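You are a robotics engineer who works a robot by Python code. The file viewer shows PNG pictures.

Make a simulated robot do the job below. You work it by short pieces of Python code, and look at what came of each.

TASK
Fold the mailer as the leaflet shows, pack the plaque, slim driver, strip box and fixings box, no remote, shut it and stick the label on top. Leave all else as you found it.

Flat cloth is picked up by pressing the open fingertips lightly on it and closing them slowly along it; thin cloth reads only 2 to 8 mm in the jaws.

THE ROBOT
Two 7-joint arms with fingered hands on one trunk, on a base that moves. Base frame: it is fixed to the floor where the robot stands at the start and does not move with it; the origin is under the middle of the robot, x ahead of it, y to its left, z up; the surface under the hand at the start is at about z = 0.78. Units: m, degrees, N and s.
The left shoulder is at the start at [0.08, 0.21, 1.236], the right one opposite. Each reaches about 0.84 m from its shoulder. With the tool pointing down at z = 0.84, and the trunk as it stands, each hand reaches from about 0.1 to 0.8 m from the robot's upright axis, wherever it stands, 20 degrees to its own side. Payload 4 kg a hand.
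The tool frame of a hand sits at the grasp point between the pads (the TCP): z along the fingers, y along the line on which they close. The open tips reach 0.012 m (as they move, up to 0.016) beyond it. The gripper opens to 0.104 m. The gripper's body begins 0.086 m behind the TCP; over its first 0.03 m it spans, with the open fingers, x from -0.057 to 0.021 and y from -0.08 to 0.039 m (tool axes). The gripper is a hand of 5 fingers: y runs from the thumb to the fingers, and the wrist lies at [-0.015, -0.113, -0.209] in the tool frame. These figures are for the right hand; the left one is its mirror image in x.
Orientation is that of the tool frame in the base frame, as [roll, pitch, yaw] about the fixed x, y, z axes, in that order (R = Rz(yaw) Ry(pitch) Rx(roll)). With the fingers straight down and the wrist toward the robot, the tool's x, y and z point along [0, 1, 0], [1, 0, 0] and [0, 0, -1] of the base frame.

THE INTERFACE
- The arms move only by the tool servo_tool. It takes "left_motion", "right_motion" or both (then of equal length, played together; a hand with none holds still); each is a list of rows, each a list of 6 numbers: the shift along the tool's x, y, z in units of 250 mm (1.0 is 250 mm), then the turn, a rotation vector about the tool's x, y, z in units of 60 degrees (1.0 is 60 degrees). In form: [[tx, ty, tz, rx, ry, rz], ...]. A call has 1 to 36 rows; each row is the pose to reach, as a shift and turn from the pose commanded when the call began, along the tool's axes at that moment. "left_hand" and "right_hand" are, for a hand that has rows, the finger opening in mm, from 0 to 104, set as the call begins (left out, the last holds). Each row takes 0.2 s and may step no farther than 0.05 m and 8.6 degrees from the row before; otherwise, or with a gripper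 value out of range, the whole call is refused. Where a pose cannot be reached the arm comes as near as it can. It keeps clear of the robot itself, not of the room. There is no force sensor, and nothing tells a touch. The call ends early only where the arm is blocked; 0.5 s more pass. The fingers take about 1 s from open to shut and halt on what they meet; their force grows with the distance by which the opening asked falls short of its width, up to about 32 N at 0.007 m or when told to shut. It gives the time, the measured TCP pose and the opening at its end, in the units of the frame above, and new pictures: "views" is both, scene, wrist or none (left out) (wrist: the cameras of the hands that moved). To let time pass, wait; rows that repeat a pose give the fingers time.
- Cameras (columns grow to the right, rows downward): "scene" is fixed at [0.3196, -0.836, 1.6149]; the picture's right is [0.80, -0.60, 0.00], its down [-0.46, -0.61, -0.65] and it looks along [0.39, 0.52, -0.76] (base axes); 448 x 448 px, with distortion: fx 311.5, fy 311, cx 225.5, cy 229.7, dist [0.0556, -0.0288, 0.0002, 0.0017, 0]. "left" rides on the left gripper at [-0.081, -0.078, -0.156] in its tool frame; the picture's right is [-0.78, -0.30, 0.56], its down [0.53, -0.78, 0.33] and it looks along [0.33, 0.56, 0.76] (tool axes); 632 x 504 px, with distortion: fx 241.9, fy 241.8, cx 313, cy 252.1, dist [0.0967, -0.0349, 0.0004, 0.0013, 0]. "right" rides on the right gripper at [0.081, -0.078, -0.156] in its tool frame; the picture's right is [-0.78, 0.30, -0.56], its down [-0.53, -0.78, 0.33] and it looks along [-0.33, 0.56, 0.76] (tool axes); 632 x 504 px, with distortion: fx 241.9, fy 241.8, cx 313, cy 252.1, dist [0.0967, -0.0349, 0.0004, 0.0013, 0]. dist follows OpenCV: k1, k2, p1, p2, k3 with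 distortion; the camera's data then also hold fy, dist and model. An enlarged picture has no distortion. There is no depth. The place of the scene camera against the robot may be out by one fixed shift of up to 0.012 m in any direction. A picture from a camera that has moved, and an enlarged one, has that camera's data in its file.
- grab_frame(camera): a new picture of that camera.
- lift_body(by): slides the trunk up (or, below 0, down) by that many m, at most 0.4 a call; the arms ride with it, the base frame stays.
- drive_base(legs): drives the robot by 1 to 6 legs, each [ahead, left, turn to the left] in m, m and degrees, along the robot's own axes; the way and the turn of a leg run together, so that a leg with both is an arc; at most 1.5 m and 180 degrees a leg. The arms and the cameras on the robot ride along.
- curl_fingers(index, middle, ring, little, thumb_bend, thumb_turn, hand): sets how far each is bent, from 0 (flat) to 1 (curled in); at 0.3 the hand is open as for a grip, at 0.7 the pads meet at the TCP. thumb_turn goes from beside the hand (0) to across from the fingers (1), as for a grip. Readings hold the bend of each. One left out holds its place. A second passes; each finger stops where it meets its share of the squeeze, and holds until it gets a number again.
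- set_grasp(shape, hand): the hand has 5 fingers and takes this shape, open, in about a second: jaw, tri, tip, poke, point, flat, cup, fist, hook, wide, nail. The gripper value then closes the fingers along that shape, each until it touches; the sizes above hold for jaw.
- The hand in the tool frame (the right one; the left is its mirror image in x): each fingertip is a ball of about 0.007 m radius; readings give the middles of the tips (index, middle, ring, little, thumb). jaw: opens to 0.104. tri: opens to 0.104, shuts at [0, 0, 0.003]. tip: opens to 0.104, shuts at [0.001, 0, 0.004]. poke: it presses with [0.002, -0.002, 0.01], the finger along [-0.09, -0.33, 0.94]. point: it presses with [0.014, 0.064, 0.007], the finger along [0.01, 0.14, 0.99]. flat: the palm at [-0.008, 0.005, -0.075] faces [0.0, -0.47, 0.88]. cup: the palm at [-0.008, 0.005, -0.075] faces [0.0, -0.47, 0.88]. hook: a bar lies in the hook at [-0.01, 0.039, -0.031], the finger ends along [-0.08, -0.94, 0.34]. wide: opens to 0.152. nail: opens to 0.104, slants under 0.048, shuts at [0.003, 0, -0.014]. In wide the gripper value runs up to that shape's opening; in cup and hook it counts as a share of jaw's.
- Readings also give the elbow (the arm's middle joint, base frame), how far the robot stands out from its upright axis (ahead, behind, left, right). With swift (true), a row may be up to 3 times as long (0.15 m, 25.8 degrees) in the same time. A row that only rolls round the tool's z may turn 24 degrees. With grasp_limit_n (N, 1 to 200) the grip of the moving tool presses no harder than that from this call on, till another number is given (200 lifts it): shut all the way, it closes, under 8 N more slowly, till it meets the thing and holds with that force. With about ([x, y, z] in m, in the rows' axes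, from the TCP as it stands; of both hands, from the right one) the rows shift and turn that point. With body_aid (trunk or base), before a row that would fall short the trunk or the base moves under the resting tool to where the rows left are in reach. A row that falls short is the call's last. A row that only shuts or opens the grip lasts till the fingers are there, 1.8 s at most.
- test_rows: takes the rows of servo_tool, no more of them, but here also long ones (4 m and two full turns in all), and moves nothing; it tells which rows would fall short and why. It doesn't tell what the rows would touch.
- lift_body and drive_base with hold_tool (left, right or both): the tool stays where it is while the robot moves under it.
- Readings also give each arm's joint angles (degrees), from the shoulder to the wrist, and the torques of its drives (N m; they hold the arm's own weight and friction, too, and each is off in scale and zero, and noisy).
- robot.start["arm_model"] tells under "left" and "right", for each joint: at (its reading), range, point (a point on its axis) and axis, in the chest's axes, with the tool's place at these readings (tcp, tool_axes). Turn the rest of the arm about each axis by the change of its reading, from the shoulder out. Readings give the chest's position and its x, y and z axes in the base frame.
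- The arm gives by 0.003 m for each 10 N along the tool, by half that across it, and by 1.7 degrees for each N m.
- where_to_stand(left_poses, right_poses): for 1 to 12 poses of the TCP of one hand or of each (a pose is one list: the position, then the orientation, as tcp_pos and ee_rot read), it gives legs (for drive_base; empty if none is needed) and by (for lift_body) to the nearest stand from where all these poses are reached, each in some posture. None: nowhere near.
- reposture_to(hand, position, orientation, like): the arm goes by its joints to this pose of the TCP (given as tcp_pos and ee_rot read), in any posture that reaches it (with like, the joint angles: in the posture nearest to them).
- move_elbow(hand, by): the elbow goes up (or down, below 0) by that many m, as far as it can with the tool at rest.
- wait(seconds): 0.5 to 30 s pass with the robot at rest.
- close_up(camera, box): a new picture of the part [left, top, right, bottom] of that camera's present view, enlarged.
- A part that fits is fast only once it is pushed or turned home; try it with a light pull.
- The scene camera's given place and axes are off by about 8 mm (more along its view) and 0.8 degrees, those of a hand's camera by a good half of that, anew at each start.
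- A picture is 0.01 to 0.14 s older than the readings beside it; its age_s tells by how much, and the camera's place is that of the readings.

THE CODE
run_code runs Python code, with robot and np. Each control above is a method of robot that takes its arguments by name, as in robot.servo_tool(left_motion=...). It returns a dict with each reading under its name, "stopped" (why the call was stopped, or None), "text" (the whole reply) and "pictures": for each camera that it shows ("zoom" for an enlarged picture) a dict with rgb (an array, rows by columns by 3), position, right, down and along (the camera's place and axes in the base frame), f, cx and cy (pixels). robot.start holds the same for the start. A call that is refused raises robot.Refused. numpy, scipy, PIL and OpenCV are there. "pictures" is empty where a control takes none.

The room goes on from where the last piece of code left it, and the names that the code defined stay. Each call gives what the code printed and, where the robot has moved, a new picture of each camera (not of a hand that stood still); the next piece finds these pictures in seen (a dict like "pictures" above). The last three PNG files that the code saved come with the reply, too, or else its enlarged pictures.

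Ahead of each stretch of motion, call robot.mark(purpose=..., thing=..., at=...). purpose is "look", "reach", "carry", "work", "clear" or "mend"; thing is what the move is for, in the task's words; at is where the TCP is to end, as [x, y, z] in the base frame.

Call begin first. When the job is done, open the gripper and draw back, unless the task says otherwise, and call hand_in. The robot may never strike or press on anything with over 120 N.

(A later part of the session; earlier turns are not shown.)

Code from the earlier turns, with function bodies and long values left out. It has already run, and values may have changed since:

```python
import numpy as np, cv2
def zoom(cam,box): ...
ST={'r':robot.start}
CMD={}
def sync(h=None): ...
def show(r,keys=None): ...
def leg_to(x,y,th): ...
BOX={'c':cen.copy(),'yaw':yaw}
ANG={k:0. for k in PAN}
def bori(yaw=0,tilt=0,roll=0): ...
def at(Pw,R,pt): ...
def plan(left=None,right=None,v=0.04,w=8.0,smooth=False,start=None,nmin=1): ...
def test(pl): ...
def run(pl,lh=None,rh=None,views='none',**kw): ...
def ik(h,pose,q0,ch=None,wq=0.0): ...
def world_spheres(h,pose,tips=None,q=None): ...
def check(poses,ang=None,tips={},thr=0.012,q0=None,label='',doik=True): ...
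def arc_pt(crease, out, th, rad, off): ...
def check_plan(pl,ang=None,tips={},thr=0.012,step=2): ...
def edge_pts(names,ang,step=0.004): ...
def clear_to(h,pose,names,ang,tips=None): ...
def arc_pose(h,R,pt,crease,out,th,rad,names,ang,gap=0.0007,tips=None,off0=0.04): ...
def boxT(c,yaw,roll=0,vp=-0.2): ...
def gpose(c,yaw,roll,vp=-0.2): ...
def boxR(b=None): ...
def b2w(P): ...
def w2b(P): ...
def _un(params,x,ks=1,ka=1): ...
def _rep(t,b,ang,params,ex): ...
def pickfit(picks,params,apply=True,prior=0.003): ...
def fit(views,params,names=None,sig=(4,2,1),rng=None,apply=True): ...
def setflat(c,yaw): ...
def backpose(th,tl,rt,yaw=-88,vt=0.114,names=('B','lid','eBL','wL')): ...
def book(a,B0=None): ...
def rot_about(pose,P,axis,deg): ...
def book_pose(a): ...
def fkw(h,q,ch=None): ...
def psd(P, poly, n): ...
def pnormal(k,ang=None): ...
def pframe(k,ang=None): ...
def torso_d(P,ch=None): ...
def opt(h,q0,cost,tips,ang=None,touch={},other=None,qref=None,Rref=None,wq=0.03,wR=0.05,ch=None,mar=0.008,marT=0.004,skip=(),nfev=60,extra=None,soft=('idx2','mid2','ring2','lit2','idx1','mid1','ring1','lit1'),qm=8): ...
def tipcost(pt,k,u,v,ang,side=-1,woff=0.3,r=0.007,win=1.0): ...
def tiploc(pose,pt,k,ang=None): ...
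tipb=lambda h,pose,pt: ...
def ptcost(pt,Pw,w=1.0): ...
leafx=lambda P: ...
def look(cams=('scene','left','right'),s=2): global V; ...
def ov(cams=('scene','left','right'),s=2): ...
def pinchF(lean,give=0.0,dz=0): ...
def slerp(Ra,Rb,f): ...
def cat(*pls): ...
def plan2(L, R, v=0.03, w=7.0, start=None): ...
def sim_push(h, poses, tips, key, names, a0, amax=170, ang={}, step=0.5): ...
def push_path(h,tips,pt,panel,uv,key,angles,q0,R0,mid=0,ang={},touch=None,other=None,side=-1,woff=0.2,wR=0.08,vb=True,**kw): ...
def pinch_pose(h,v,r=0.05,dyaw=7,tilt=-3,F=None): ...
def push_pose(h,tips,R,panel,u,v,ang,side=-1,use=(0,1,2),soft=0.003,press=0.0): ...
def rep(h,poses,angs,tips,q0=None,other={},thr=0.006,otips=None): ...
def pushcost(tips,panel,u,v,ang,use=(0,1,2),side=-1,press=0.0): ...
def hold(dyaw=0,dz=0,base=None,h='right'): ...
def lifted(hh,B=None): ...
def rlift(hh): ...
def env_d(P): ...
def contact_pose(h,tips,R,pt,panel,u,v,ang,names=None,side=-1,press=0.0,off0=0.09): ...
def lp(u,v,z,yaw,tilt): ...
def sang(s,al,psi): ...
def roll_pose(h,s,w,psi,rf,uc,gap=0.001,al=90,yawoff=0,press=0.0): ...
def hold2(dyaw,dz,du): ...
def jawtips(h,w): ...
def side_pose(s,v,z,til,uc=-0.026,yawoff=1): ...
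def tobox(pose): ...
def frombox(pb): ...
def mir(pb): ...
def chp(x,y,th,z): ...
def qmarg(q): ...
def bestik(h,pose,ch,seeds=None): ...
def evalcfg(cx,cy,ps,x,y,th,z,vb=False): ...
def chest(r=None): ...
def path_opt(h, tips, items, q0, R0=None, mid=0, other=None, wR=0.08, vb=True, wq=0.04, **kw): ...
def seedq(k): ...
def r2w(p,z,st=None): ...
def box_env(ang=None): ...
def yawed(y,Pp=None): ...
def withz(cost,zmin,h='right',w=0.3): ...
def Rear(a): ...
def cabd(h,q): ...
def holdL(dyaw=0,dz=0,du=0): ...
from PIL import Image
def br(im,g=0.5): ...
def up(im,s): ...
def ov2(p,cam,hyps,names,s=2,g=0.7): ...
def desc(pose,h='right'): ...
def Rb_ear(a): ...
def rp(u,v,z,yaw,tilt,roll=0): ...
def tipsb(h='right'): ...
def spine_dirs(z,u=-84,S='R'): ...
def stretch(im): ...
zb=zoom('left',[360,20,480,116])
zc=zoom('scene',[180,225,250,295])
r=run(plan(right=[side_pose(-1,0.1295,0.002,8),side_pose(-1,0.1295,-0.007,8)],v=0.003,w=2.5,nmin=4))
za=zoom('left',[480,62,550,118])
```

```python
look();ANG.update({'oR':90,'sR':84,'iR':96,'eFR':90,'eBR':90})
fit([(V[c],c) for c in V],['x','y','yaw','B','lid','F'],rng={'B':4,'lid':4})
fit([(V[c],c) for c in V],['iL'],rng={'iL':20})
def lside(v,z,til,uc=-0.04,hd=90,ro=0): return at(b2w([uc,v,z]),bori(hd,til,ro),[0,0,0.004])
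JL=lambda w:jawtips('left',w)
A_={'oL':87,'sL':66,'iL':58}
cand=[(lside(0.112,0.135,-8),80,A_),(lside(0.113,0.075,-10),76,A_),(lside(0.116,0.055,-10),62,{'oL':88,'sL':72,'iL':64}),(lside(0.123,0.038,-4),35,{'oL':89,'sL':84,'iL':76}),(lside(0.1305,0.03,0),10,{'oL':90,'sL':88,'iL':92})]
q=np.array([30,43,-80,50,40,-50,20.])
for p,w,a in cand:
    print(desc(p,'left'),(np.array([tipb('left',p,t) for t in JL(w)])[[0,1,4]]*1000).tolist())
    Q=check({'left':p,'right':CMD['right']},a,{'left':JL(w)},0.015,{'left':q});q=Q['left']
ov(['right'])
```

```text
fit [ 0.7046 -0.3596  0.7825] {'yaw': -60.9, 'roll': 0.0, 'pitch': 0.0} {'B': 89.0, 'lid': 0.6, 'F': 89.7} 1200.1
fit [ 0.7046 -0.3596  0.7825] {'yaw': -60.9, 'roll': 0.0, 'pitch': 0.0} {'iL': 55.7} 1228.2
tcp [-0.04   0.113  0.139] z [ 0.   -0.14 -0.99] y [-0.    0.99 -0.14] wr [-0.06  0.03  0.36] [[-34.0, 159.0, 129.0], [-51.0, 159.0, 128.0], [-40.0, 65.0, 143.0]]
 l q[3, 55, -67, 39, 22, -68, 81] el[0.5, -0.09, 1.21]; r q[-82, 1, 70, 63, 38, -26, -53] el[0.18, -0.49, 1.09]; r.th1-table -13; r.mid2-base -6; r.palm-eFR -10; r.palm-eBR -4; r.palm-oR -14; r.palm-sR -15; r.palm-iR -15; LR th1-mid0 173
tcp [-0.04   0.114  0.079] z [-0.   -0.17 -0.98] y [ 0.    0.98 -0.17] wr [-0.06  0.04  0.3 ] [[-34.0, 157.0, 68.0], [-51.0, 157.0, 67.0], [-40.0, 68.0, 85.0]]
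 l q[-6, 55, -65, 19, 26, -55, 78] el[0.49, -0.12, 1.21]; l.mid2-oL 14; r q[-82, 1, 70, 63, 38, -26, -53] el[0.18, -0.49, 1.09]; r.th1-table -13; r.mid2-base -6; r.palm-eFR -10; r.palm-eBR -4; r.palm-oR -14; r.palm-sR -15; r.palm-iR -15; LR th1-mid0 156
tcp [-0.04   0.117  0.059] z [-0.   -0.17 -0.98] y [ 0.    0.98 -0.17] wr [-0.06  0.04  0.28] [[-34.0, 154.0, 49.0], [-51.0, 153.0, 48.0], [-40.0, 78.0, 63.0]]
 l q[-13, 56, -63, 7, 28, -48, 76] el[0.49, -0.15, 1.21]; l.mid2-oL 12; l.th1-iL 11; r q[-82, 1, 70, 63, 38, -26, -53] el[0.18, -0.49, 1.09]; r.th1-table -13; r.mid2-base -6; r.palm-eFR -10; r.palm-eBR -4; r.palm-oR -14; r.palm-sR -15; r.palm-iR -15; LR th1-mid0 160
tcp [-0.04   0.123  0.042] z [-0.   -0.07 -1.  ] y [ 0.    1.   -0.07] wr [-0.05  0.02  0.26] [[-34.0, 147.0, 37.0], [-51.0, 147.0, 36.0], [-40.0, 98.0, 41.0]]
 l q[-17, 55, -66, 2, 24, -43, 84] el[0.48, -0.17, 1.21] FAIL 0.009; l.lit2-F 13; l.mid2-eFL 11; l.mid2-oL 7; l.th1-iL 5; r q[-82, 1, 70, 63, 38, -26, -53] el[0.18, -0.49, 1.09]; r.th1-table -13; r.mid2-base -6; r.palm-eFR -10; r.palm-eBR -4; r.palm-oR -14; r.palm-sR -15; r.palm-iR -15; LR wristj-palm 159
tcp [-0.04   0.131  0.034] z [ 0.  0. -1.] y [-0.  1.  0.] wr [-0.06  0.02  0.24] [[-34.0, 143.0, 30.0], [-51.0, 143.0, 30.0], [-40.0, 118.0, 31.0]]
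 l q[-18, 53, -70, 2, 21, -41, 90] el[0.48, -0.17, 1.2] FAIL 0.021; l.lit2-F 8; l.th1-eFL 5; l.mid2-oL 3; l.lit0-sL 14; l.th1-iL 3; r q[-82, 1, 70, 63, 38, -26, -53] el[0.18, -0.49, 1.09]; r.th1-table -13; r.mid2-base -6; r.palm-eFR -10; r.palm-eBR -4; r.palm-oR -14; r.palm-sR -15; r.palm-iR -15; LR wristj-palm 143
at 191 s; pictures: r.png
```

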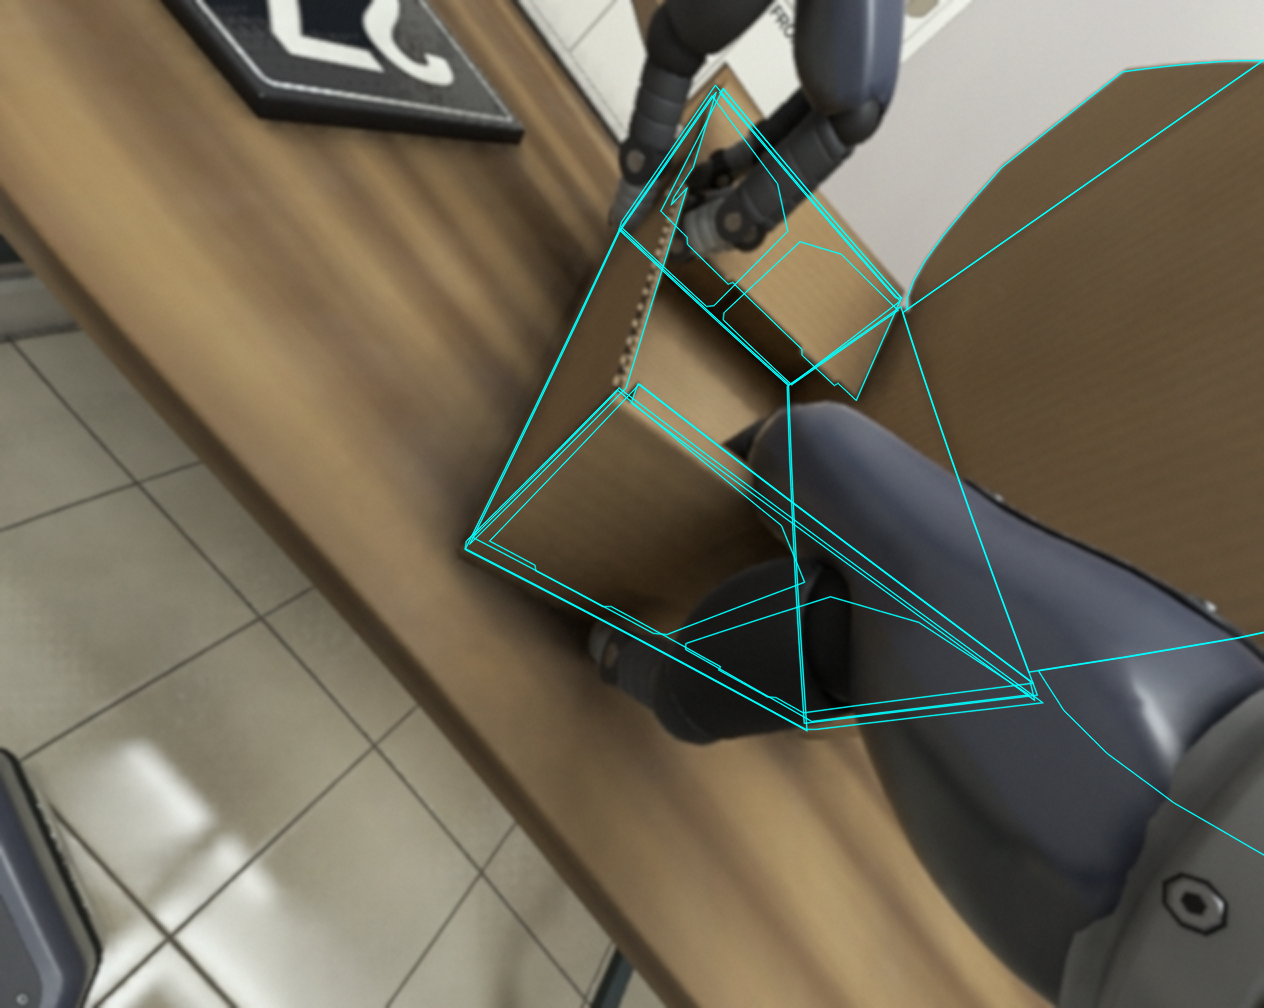

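```python
setflat([0.7025,-0.3592],-61.3)
robot.mark(purpose='work',thing='mailer: right side wall, check that it holds',at=side_pose(-1,0.130,0.055,0)[0].round(3).tolist())
r=run(plan(right=[side_pose(-1,0.1295,0.012,5),side_pose(-1,0.130,0.055,0)],v=0.01,w=2.5,nmin=4),rh=34,grasp_limit_n=25)
print(tipsb().round(1),r['right_fingertips'])
za=zoom('left',[480,62,550,118]);zb=zoom('left',[360,90,460,170])
Image.fromarray(up(br(za['rgb'],.7),2)).save('a.png');Image.fromarray(up(br(zb['rgb'],.7),2)).save('b.png')
```

```text
t 193.1 stopped None
left tcp [0.6831, -0.2726, 0.836] rot [-177.1, -0.3, 19.0] w 0.0003 elbow [0.4417, 0.0083, 1.1635] q [28.5, 42.9, -83.2, 49.7, 77.3, -40.4, -53.5]
right tcp [0.5747, -0.3998, 0.8416] rot [179.9, 0.1, 117.6] w 0.0341 elbow [0.1798, -0.4978, 1.0813] q [-80.6, 1.1, 66.4, 79.2, 17.1, -45.7, -30.3]
base [0.15, -0.2828, -8.2] chest [0.152, -0.2804, 1.3851]
 err right [-1.3 -1.   0.1] 0.17 tau [-0.27, 1.6, -0.76, 5.08, 0.32, 0.95, -0.05]
["right joints allow a turn about the tool's z of: [0.0, -150.0]"]
[[ -31.1 -107.6   55. ]
 [ -14.1 -108.5   55. ]
 [   3.1 -107.7   58.9]
 [  17.2 -105.7   70.5]
 [ -26.5 -156.3   55.9]] [[0.0058, 0.0239, 0.0041], [-0.0112, 0.0233, 0.0042], [-0.0284, 0.0244, 0.0003], [-0.0425, 0.0267, -0.0113], [0.0003, -0.0247, 0.0032]]
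at 193 s; pictures: scene, right, a.png, b.png
```

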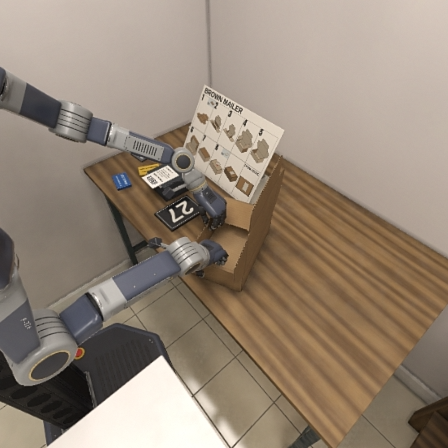

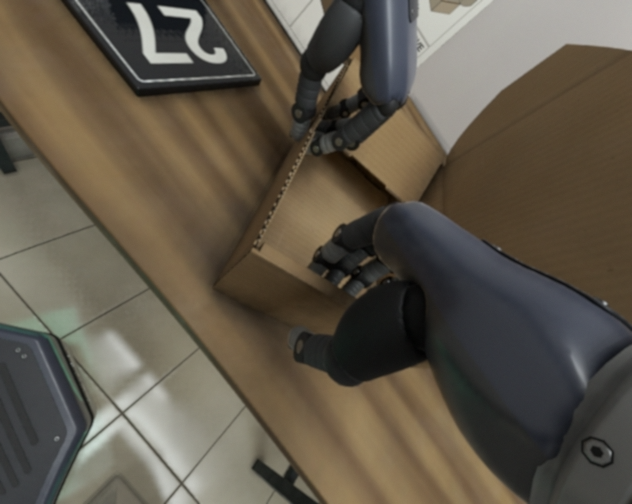

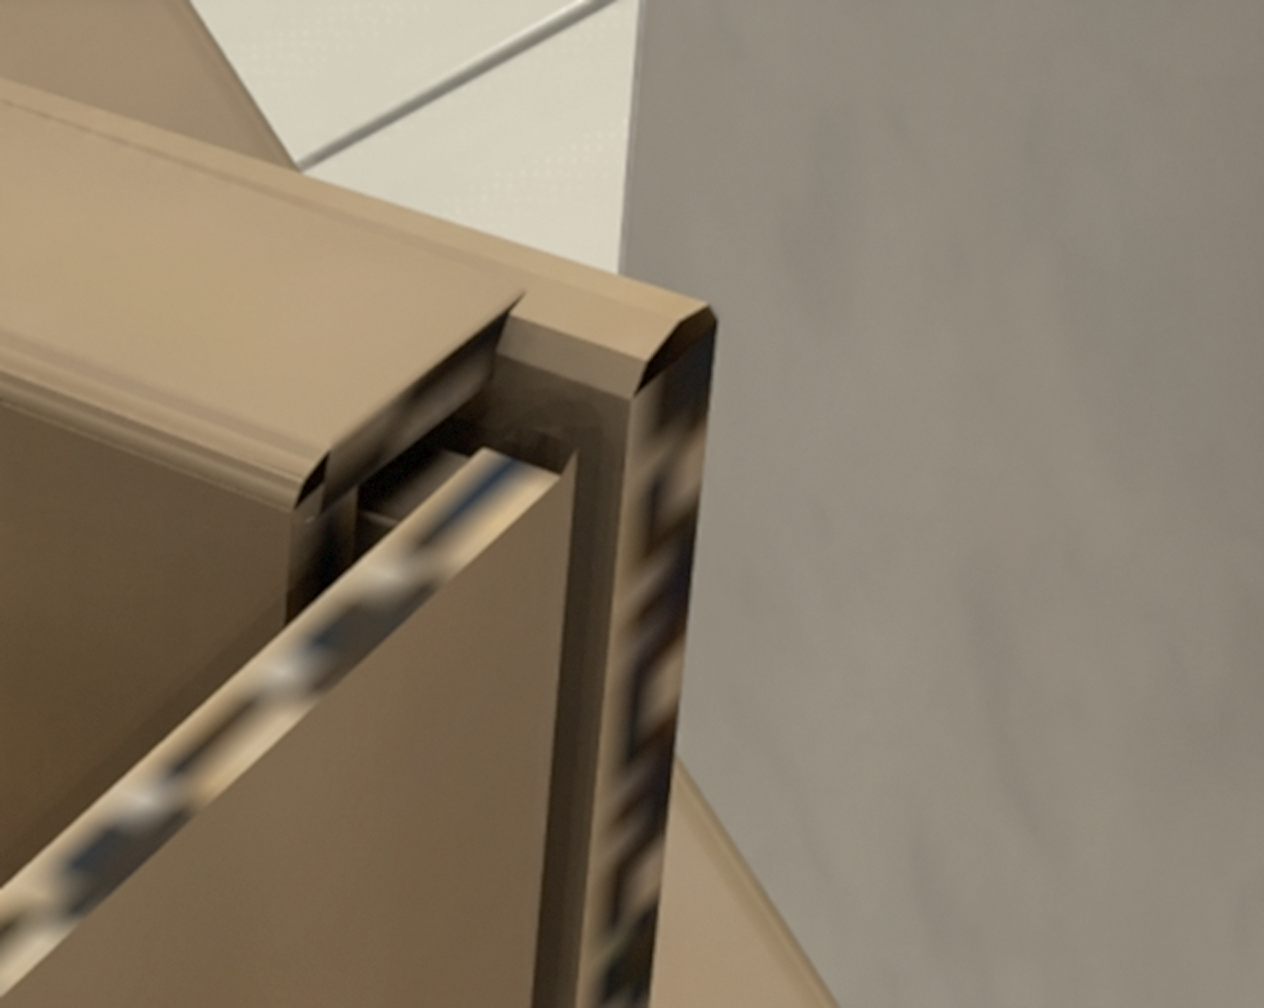

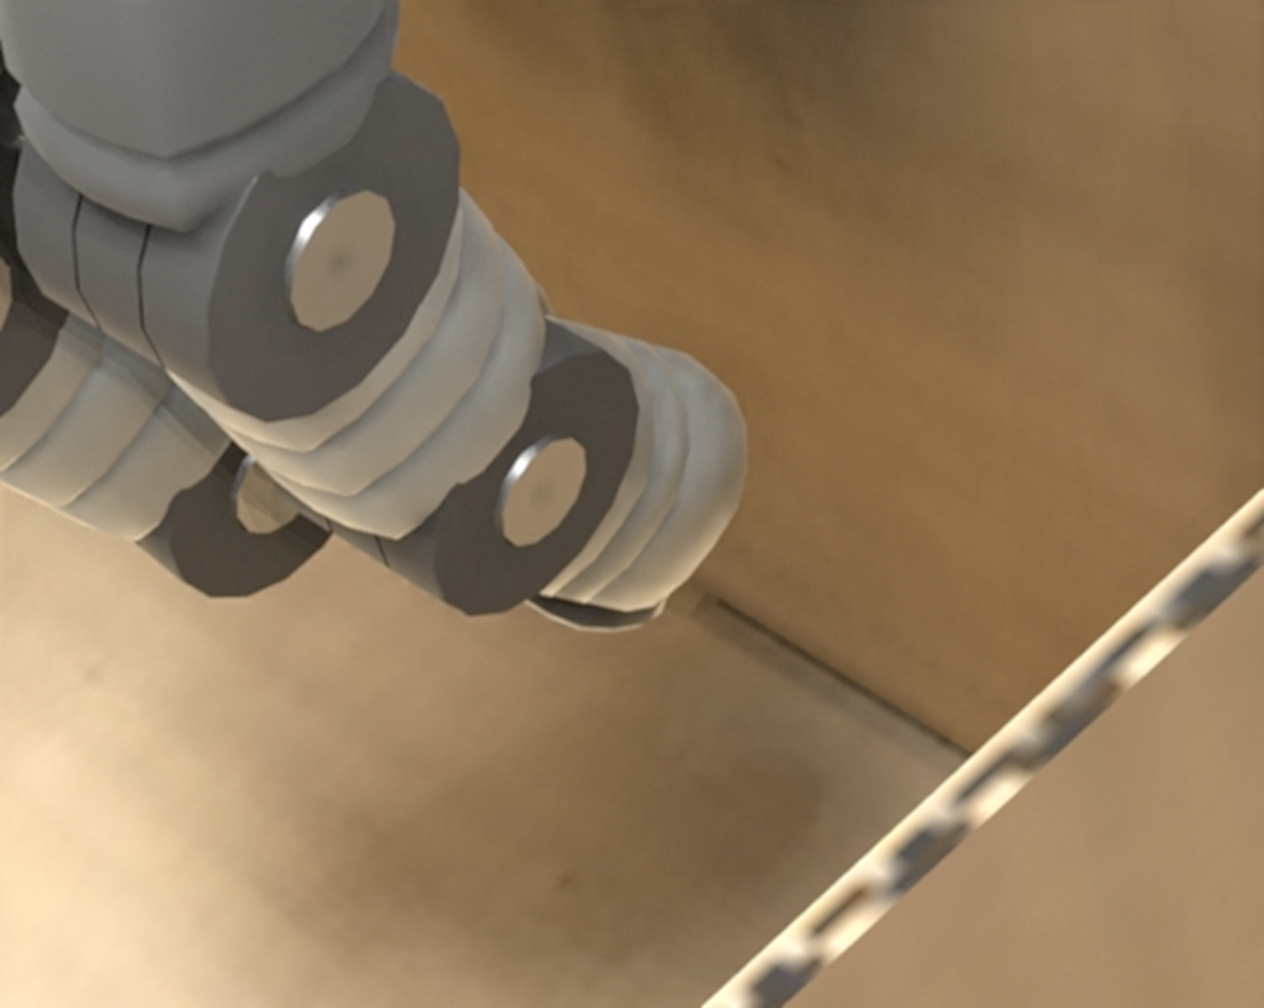

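```python
B0=(np.array(BOX['c'][:2]),float(BOX['yaw']));B1=(np.array([0.655,-0.367]),-10.)
ANG.update({'oL':87,'sL':66,'iL':56,'oR':90,'sR':84,'iR':96})
def boxat(f):
    c=B0[0]*(1-f)+B1[0]*f+np.array([0.0,-0.012])*np.sin(np.pi*f);setflat(c,B0[1]*(1-f)+B1[1]*f)
FS=np.linspace(0,1,7);RT=[];LT=[]
boxat(1);Lend=at(b2w([-0.026,0.112,0.135]),bori(-90,12,0),[0,0,0.004])
boxat(0);Lup=(CMD['left'][0]+[0,0,0.085],CMD['left'][1])
Q={'left':np.array(ST['r']['left_joint angles']),'right':np.array(ST['r']['right_joint angles'])}
for f in FS:
    boxat(f);pr=side_pose(-1,0.1305,0.045,0,yawoff=0);RT.append(pr)
    pl_=(Lup[0]*(1-f)+Lend[0]*f,slerp(Lup[1],Lend[1],f));LT.append(pl_)
    print(round(f,2),box_env(),end=' ')
    Q=check({'left':pl_,'right':pr},None,{'left':JL(50),'right':jawtips('right',9)},0.004,Q);print('   cab',cabd('right',Q['right']))
boxat(1)
for v,z,til in ((0.107,0.056,18),(0.1165,0.043,4),(0.1305,0.031,0),(0.1305,0.025,6)):
    Q=check({'left':side_pose(1,v,z,til),'right':RT[-1]},None,{'left':JL(50),'right':jawtips('right',9)},-1,Q)
boxat(0)
```

```text
0.0 {'leaf': 0.067, 'plaque': 0.068}  l q[35, 49, -86, 65, 72, -48, -40] el[0.45, 0.04, 1.19]; r q[-78, 4, 68, 76, 18, -46, -37] el[0.19, -0.48, 1.09]; r.mid2-eFR 4; r.th1-oR 3; r.mid2-iR 2; LR idx1-idx0 95
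   cab 0.09
0.17 {'leaf': 0.078, 'plaque': 0.052}  l q[37, 48, -85, 64, 78, -50, -50] el[0.44, 0.04, 1.18]; r q[-69, 8, 71, 74, 24, -54, -60] el[0.2, -0.46, 1.09]; r.idx2-eFR 4; r.th1-oR 3; r.idx2-iR 2; LR idx1-idx0 109
   cab 0.083
0.33 {'leaf': 0.077, 'plaque': 0.049}  l q[38, 47, -84, 63, 83, -52, -60] el[0.44, 0.04, 1.18]; r q[-55, 14, 70, 71, 23, -64, -78] el[0.23, -0.44, 1.09]; r.idx2-eFR 4; r.th1-oR 3; r.idx2-iR 2; LR idx1-idx0 124
   cab 0.081
0.5 {'plaque': 0.047}  l q[39, 47, -83, 61, 88, -55, -69] el[0.44, 0.04, 1.18]; r q[-43, 20, 67, 66, 20, -72, -92] el[0.27, -0.43, 1.1]; r.mid2-eFR 4; r.th1-oR 3; r.idx2-iR 2; LR idx1-idx0 138
   cab 0.085
0.67 {'leaf': 0.078, 'plaque': 0.045}  l q[39, 46, -81, 59, 93, -59, -78] el[0.43, 0.04, 1.18]; r q[-32, 25, 63, 60, 15, -78, -102] el[0.3, -0.44, 1.11]; r.mid2-eFR 4; r.th1-oR 3; r.mid2-iR 2; LR mid1-mid0 147
   cab 0.094
0.83 {'plaque': 0.044}  l q[39, 46, -80, 57, 96, -63, -85] el[0.43, 0.04, 1.18]; r q[-24, 30, 58, 53, 10, -82, -110] el[0.33, -0.45, 1.12]; r.mid2-eFR 4; r.th1-oR 3; r.idx2-iR 2; LR mid1-mid0 152
   cab 0.105
1.0 {'plaque': 0.045}  l q[38, 46, -78, 54, 100, -67, -93] el[0.44, 0.04, 1.18]; r q[-17, 35, 54, 44, 6, -84, -117] el[0.35, -0.46, 1.13]; r.mid2-eFR 4; r.th1-oR 3; r.mid2-iR 2; LR mid1-mid0 154
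   cab 0.119
 l q[25, 43, -69, 27, 111, -68, -116] el[0.44, -0.01, 1.16]; r q[-17, 35, 54, 44, 6, -84, -117] el[0.35, -0.46, 1.13]; LR mid1-mid0 139
 l q[27, 44, -79, 37, 100, -59, -100] el[0.45, 0.0, 1.17]; r q[-17, 35, 54, 44, 6, -84, -117] el[0.35, -0.46, 1.13]; LR mid0-mid0 136
 l q[26, 45, -81, 36, 97, -57, -99] el[0.45, -0.0, 1.17]; r q[-17, 35, 54, 44, 6, -84, -117] el[0.35, -0.46, 1.13]; LR mid0-mid0 148
 l q[24, 44, -75, 28, 104, -61, -109] el[0.45, -0.01, 1.16]; r q[-17, 35, 54, 44, 6, -84, -117] el[0.35, -0.46, 1.13]; LR mid0-mid0 152
at 193 s; pictures: none, as the robot has not moved
```

```python
robot.mark(purpose='carry',thing='mailer',at=RT[-1][0].round(3).tolist())
r=run(plan(right=[RT[0]],left=[holdL(-2,-0.004,-0.001)],v=0.005,nmin=3),lh=26,rh=0,grasp_limit_n=25)
print(tipsb().round(1))
p1=plan(left=[Lup],right=[RT[0]],v=0.03)
p2=plan2(LT[1:],RT[1:],v=0.03,w=6,start={'left':Lup,'right':RT[0]})
r=run(cat(p1,p2))
boxat(1);look()
fit([(V[c],c) for c in V],['x','y','yaw','B','lid','F'],rng={'yaw':8,'x':8,'y':8,'B':4,'lid':4})
fit([(V[c],c) for c in V],['iL','oL'],rng={'iL':24,'oL':6})
ov()
```

```text
t 194.9 stopped None
left tcp [0.6794, -0.2752, 0.8408] rot [-177.1, -0.2, 20.1] w 0.0262 elbow [0.4424, 0.0102, 1.1636] q [29.6, 42.8, -83.9, 51.8, 75.1, -40.1, -50.2]
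right tcp [0.5739, -0.3983, 0.8314] rot [-180.0, 0.0, 118.9] w 0.0039 elbow [0.1825, -0.492, 1.0848] q [-79.6, 1.8, 66.7, 77.2, 18.5, -45.0, -33.9]
base [0.1499, -0.2828, -8.2] chest [0.1524, -0.2807, 1.3851]
 err left [-1.8 -0.8  3. ] 0.24 tau [-0.65, 9.36, 2.55, 3.32, 0.64, 0.44, -0.08]
 err right [-1.6  0.8 -0.1] 0.2 tau [-0.38, 1.49, -0.71, 4.94, 0.45, 1.01, 0.02]
["left joints allow a turn about the tool's z of: [40.0, -140.0]", "right joints allow a turn about the tool's z of: [0.0, -130.0]"]
[[ -33.9 -124.5   44.6]
 [ -17.  -124.1   45.9]
 [  -0.3 -123.8   49.2]
 [  16.  -123.6   61.3]
 [ -27.6 -143.2   45.9]]
t 197.8 stopped None
left tcp [0.6466, -0.2513, 0.924] rot [168.1, -0.3, -9.9] w 0.0263 elbow [0.4287, 0.0444, 1.1755] q [39.8, 45.7, -78.8, 57.0, 98.1, -67.1, -91.1]
right tcp [0.6033, -0.4925, 0.8312] rot [179.9, 0.1, 170.1] w 0.0022 elbow [0.3468, -0.4585, 1.1286] q [-18.1, 32.9, 53.6, 47.2, 7.3, -85.2, -116.8]
base [0.15, -0.2828, -8.2] chest [0.1545, -0.2803, 1.3842]
 err left [-2.4  0.1  2.6] 0.33 tau [-0.39, 10.22, 2.97, 3.45, 1.25, -0.05, 0.07]
 err right [-3.4 -1.5 -0.3] 0.17 tau [-0.6, 7.86, -2.29, 3.87, 0.7, -0.52, -0.02]
["left joints allow a turn about the tool's z of: [90.0, -250.0]", "right joints allow a turn about the tool's z of: [110.0, -50.0]"]
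fit [ 0.6712 -0.3792  0.7825] {'yaw': -19.5, 'roll': 0.0, 'pitch': 0.0} {'B': 88.6, 'lid': 0.4, 'F': 91.4} 1514.0
fit [ 0.6712 -0.3792  0.7825] {'yaw': -19.5, 'roll': 0.0, 'pitch': 0.0} {'iL': 55.6, 'oL': 83.8} 1631.0
at 198 s; pictures: scene, right, left, s.png, l.png, r.png
```

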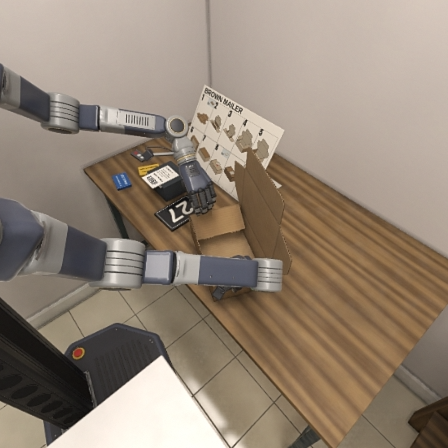

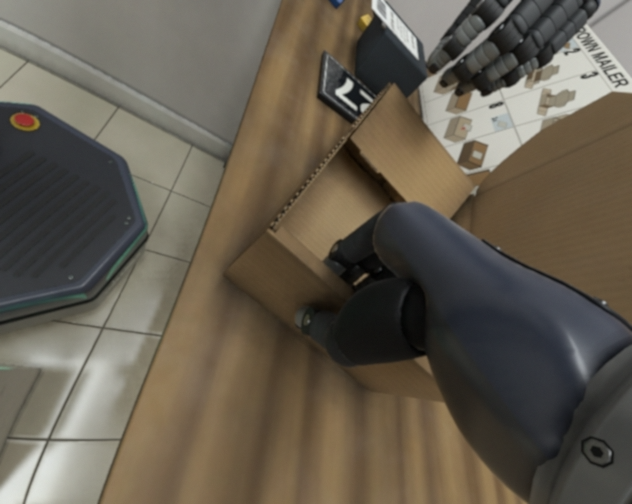

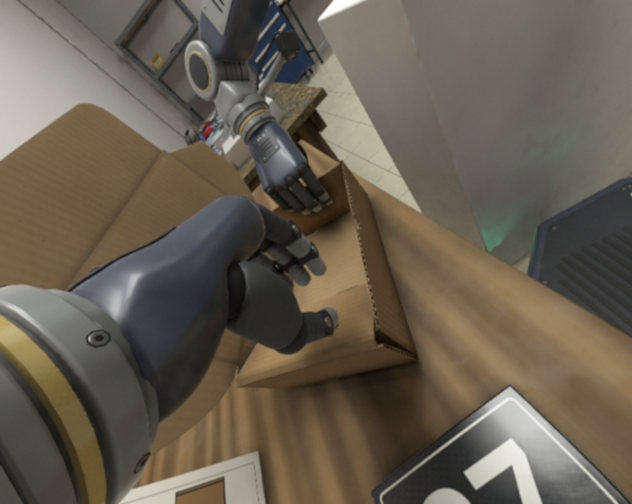

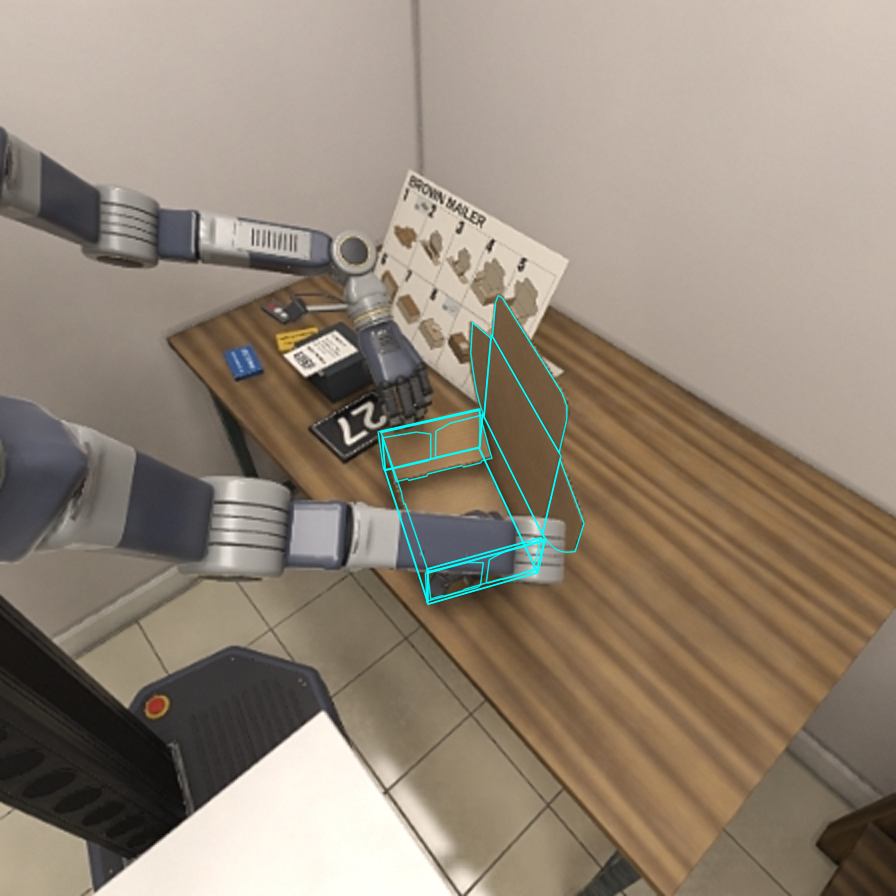

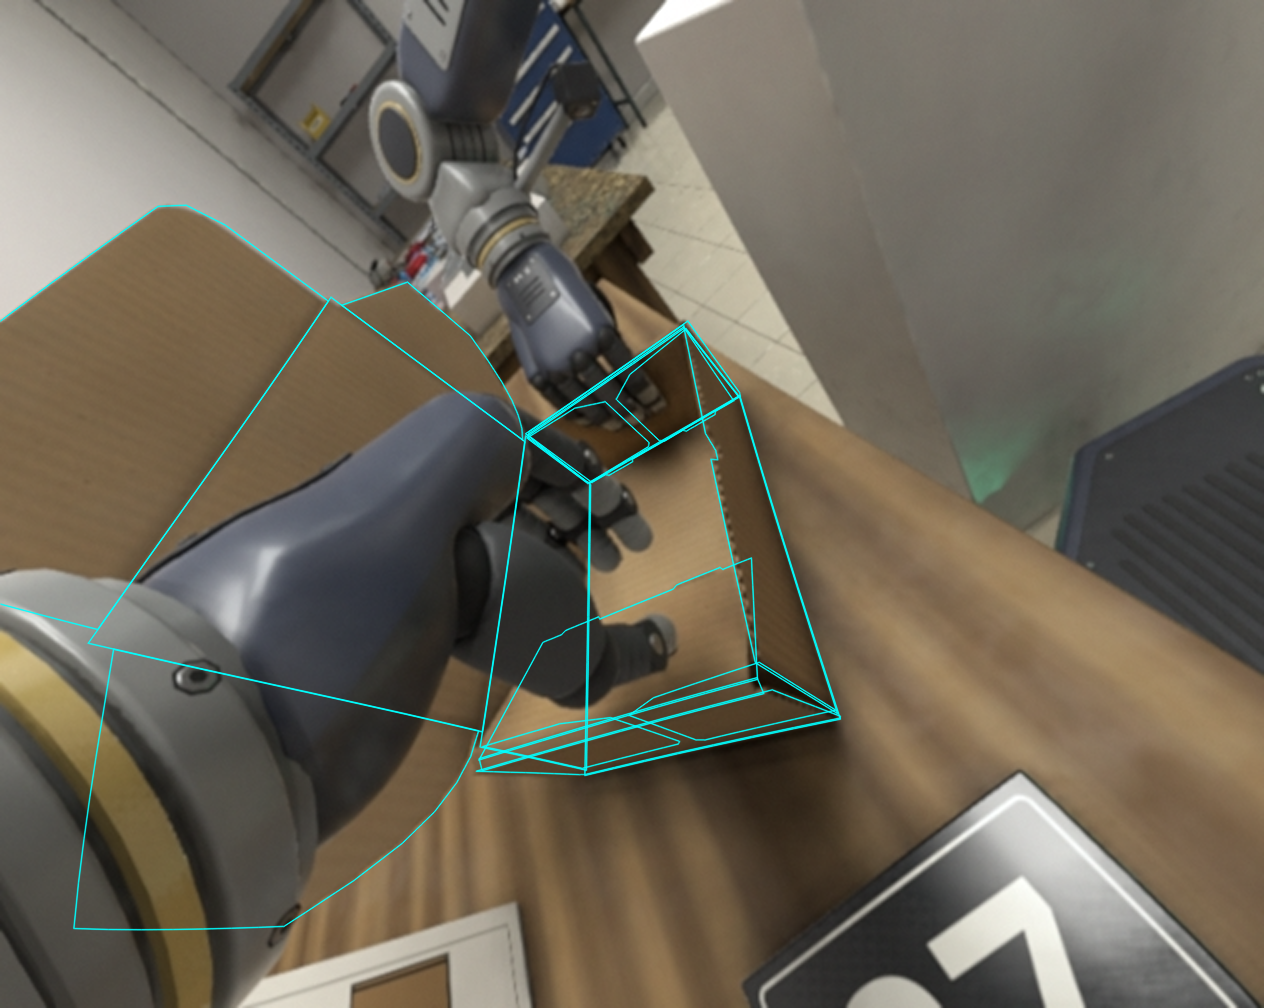

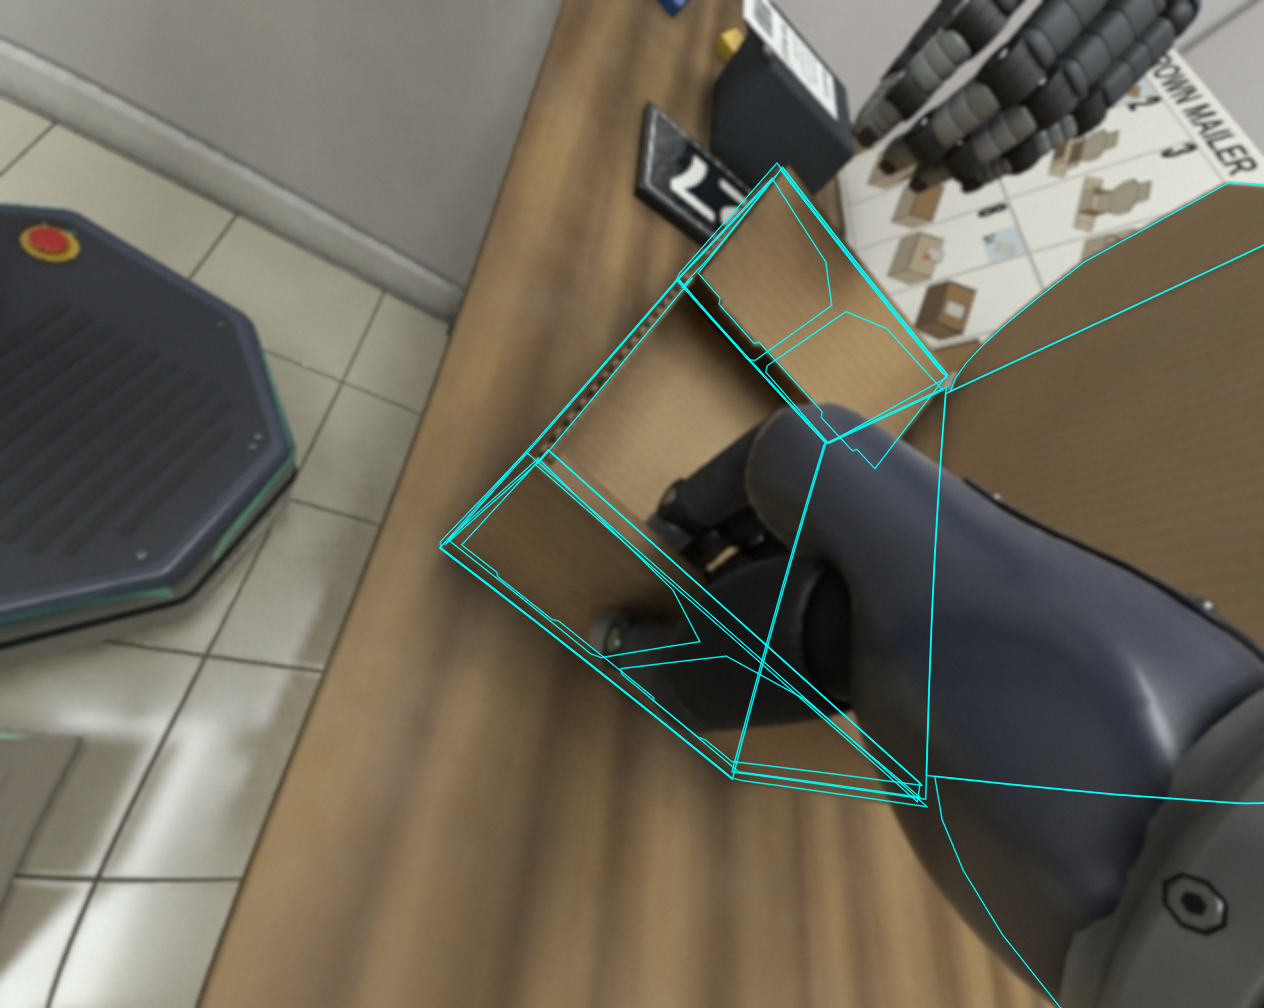

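```python
za=zoom('left',[340,300,440,380]);Image.fromarray(up(br(za['rgb'],.7),2)).save('a.png')
Image.fromarray(ov2(za,'left',[({},(0,255,255))],['oL','sL','iL','F','eFL'],2)).save('b.png')
pA=roll_pose('left',1,74,114,60,-26,al=85,gap=0.012)[0]
pB=roll_pose('left',1,62,124,64,-26,al=89)[0]
LS=[(pA[0]+[0,0,0.035],pA[1]),pA,pB,side_pose(1,0.1165,0.040,4),side_pose(1,0.126,0.030,1),side_pose(1,0.1305,0.031,3)]
Q={}
for p,w,a in zip(LS,(74,74,62,40,20,9),({},{},{'oL':89,'sL':66,'iL':58},{'oL':90,'sL':78,'iL':72},{'oL':90,'sL':85,'iL':82},{'oL':90,'sL':85,'iL':95})):
    print(desc(p,'left'),(np.array([tipb('left',p,t) for t in JL(w)])[[1,4]]*1000).tolist())
    Q=check({'left':p},a,{'left':JL(w)},0.012,Q)
t=test({'left':LS})
```

```text
tcp [-0.037  0.117  0.095] z [ 0.   -0.51 -0.86] y [ 0.   -0.86  0.51] wr [-0.02  0.32  0.22] [[-26.0, 77.0, 114.0], [-37.0, 154.0, 70.0]]
 l q[9, 53, -61, 2, 122, -90, -134] el[0.49, -0.07, 1.2] FAIL 0.044; l.th1-oL 6; l.th1-sL 11
tcp [-0.037  0.117  0.06 ] z [ 0.   -0.51 -0.86] y [ 0.   -0.86  0.51] wr [-0.02  0.32  0.18] [[-26.0, 77.0, 79.0], [-37.0, 154.0, 35.0]]
 l q[7, 51, -61, 2, 123, -88, -138] el[0.49, -0.07, 1.19] FAIL 0.077; l.th1-oL 10; l.mid2-iL 10
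tcp [-0.037  0.108  0.052] z [ 0.   -0.39 -0.92] y [ 0.   -0.92  0.39] wr [-0.02  0.29  0.2 ] [[-26.0, 72.0, 63.0], [-37.0, 143.0, 34.0]]
 l q[5, 51, -63, 2, 121, -82, -134] el[0.49, -0.08, 1.19] FAIL 0.050; l.th1-eFL 6; l.th1-oL 3; l.mid2-iL 2
tcp [-0.026  0.117  0.044] z [ 0.   -0.07 -1.  ] y [ 0.02 -1.    0.07] wr [-0.01  0.24  0.24] [[-15.0, 90.0, 42.0], [-26.0, 145.0, 39.0]]
 l q[2, 53, -71, 2, 114, -69, -122] el[0.5, -0.09, 1.2] FAIL 0.003; l.th1-eFL 7; l.th1-oL 4; l.mid2-iL 3
tcp [-0.026  0.126  0.034] z [ 0.   -0.02 -1.  ] y [ 0.02 -1.    0.02] wr [-0.01  0.24  0.24] [[-15.0, 109.0, 30.0], [-26.0, 144.0, 31.0]]
 l q[2, 53, -73, 2, 113, -67, -121] el[0.5, -0.09, 1.2] FAIL 0.006; l.th1-eFL 7; l.th1-oL 4; l.mid2-iL -2
tcp [-0.026  0.131  0.035] z [ 0.   -0.05 -1.  ] y [ 0.02 -1.    0.05] wr [-0.01  0.26  0.24] [[-15.0, 119.0, 32.0], [-26.0, 143.0, 31.0]]
 l q[3, 53, -72, 2, 113, -69, -123] el[0.5, -0.09, 1.2] FAIL 0.013; l.mid2-eFL 4; l.lit2-eBL 5; l.th1-oL 3; l.lit0-sL 9; l.mid2-iL 2
left hand would fall short: row 1, 2, 3, 4, 6 (row 1: joint 4 at its end (1 is at the shoulder); short by 0.012 m and 5.0 degrees; the last pose is in reach with the trunk moved by -0.1 m; with body_aid the robot looks for a place from which the rows are in reach)
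left fingertips at the last pose, as now bent (base frame): [[0.677, -0.265, 0.817], [0.693, -0.27, 0.817], [0.708, -0.275, 0.821], [0.723, -0.281, 0.833], [0.696, -0.228, 0.816]]
at 198 s; pictures: scene, a.png, b.png
```

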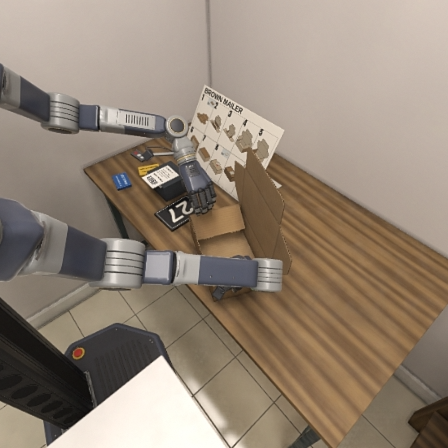

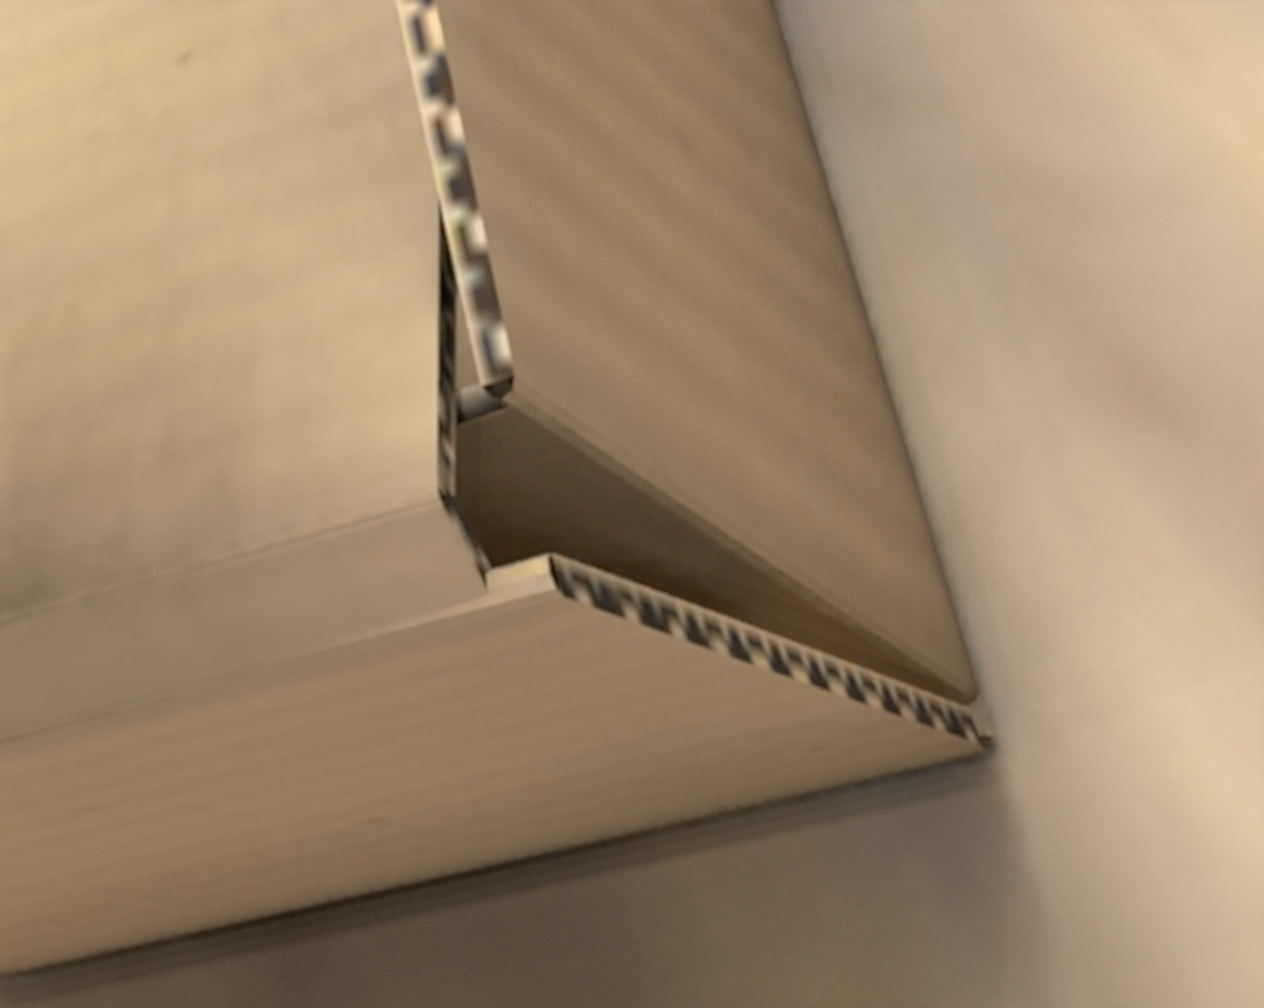

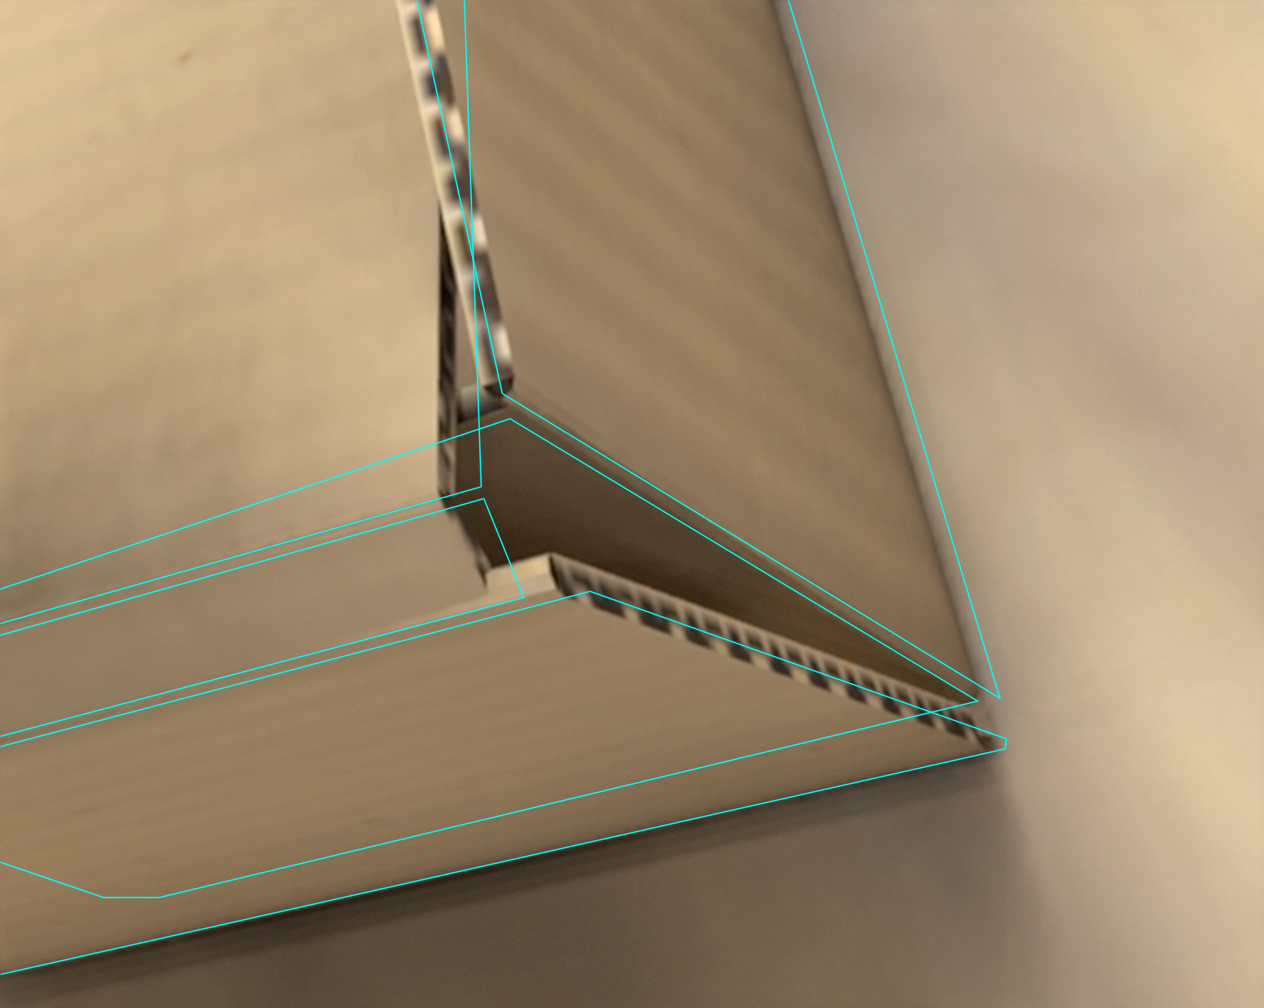

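```python
setflat([0.6722,-0.3795],-19.5)
ch=chp(0.212,-0.212,-19,1.385)
q=np.array(ST['r']['left_joint angles'])
for p in [CMD['left']]+LS:
    q,e,pts=ik('left',p,q,ch);print(q.round(),round(e,4),pts[3].round(2))
q,e,pts=ik('right',CMD['right'],ST['r']['right_joint angles'],ch);print('R',q.round(),round(e,4),pts[3].round(2))
lg=leg_to(0.212,-0.212,-19);print(lg)
```

```text
[ 63.  36. -91.  77.  86. -61. -79.] 0.0 [0.47 0.09 1.14]
[  39.   38.  -72.   35.  116.  -78. -120.] 0.0002 [0.52 0.04 1.15]
[  28.   39.  -68.   19.  120.  -80. -130.] 0.0 [0.53 0.01 1.15]
[  33.   38.  -74.   32.  114.  -70. -120.] 0.0 [0.52 0.02 1.15]
[ 36.  42. -87.  46.  99. -56. -97.] 0.0 [0.54 0.03 1.16]
[ 35.  43. -88.  45.  97. -54. -95.] 0.0 [0.54 0.03 1.16]
[ 36.  42. -87.  44.  99. -56. -99.] 0.0 [0.54 0.03 1.16]
R [ -17.   34.   50.   43.    5.  -88. -123.] 0.0 [ 0.38 -0.43  1.13]
[0.043678154631473835, 0.08351723726527337, -10.8]
at 198 s; pictures: none, as the robot has not moved
```

```python
robot.mark(purpose='reach',thing='mailer: left inner flap',at=LS[-1][0].round(3).tolist())
r=robot.drive_base(legs=[lg],hold_tool='both');show(r);sync()
look()
fit([(V[c],c) for c in V],['x','y','yaw','B','lid','F'],rng={'yaw':4,'x':4,'y':4})
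fit([(V[c],c) for c in V],['iL','oL'],rng={'iL':8,'oL':4})
print(tipsb().round(1))
ov(['left'])
```

```text
t 200.4 stopped None
left tcp [0.6478, -0.2539, 0.923] rot [168.1, -0.2, -10.1] w 0.0263 elbow [0.4657, 0.1, 1.1431] q [64.0, 35.7, -92.3, 79.3, 84.6, -60.4, -77.2]
right tcp [0.6033, -0.4911, 0.8311] rot [179.9, -0.1, 169.9] w 0.0016 elbow [0.3692, -0.4251, 1.1249] q [-17.6, 32.8, 50.2, 46.0, 6.2, -89.4, -123.0]
base [0.2142, -0.2123, -19.1] chest [0.2142, -0.2108, 1.3842]
fit [ 0.6702 -0.3795  0.7825] {'yaw': -19.63, 'roll': 0.0, 'pitch': 0.0} {'B': 89.1, 'lid': -0.6, 'F': 89.2} 1659.0
fit [ 0.6702 -0.3795  0.7825] {'yaw': -19.63, 'roll': 0.0, 'pitch': 0.0} {'iL': 55.6, 'oL': 83.6} 1659.7
[[ -32.3 -120.1   44.7]
 [ -14.6 -120.1   45. ]
 [   0.1 -119.7   49.2]
 [  15.5 -118.3   60.6]
 [ -23.8 -138.2   45.5]]
at 200 s; pictures: scene, l.png
```

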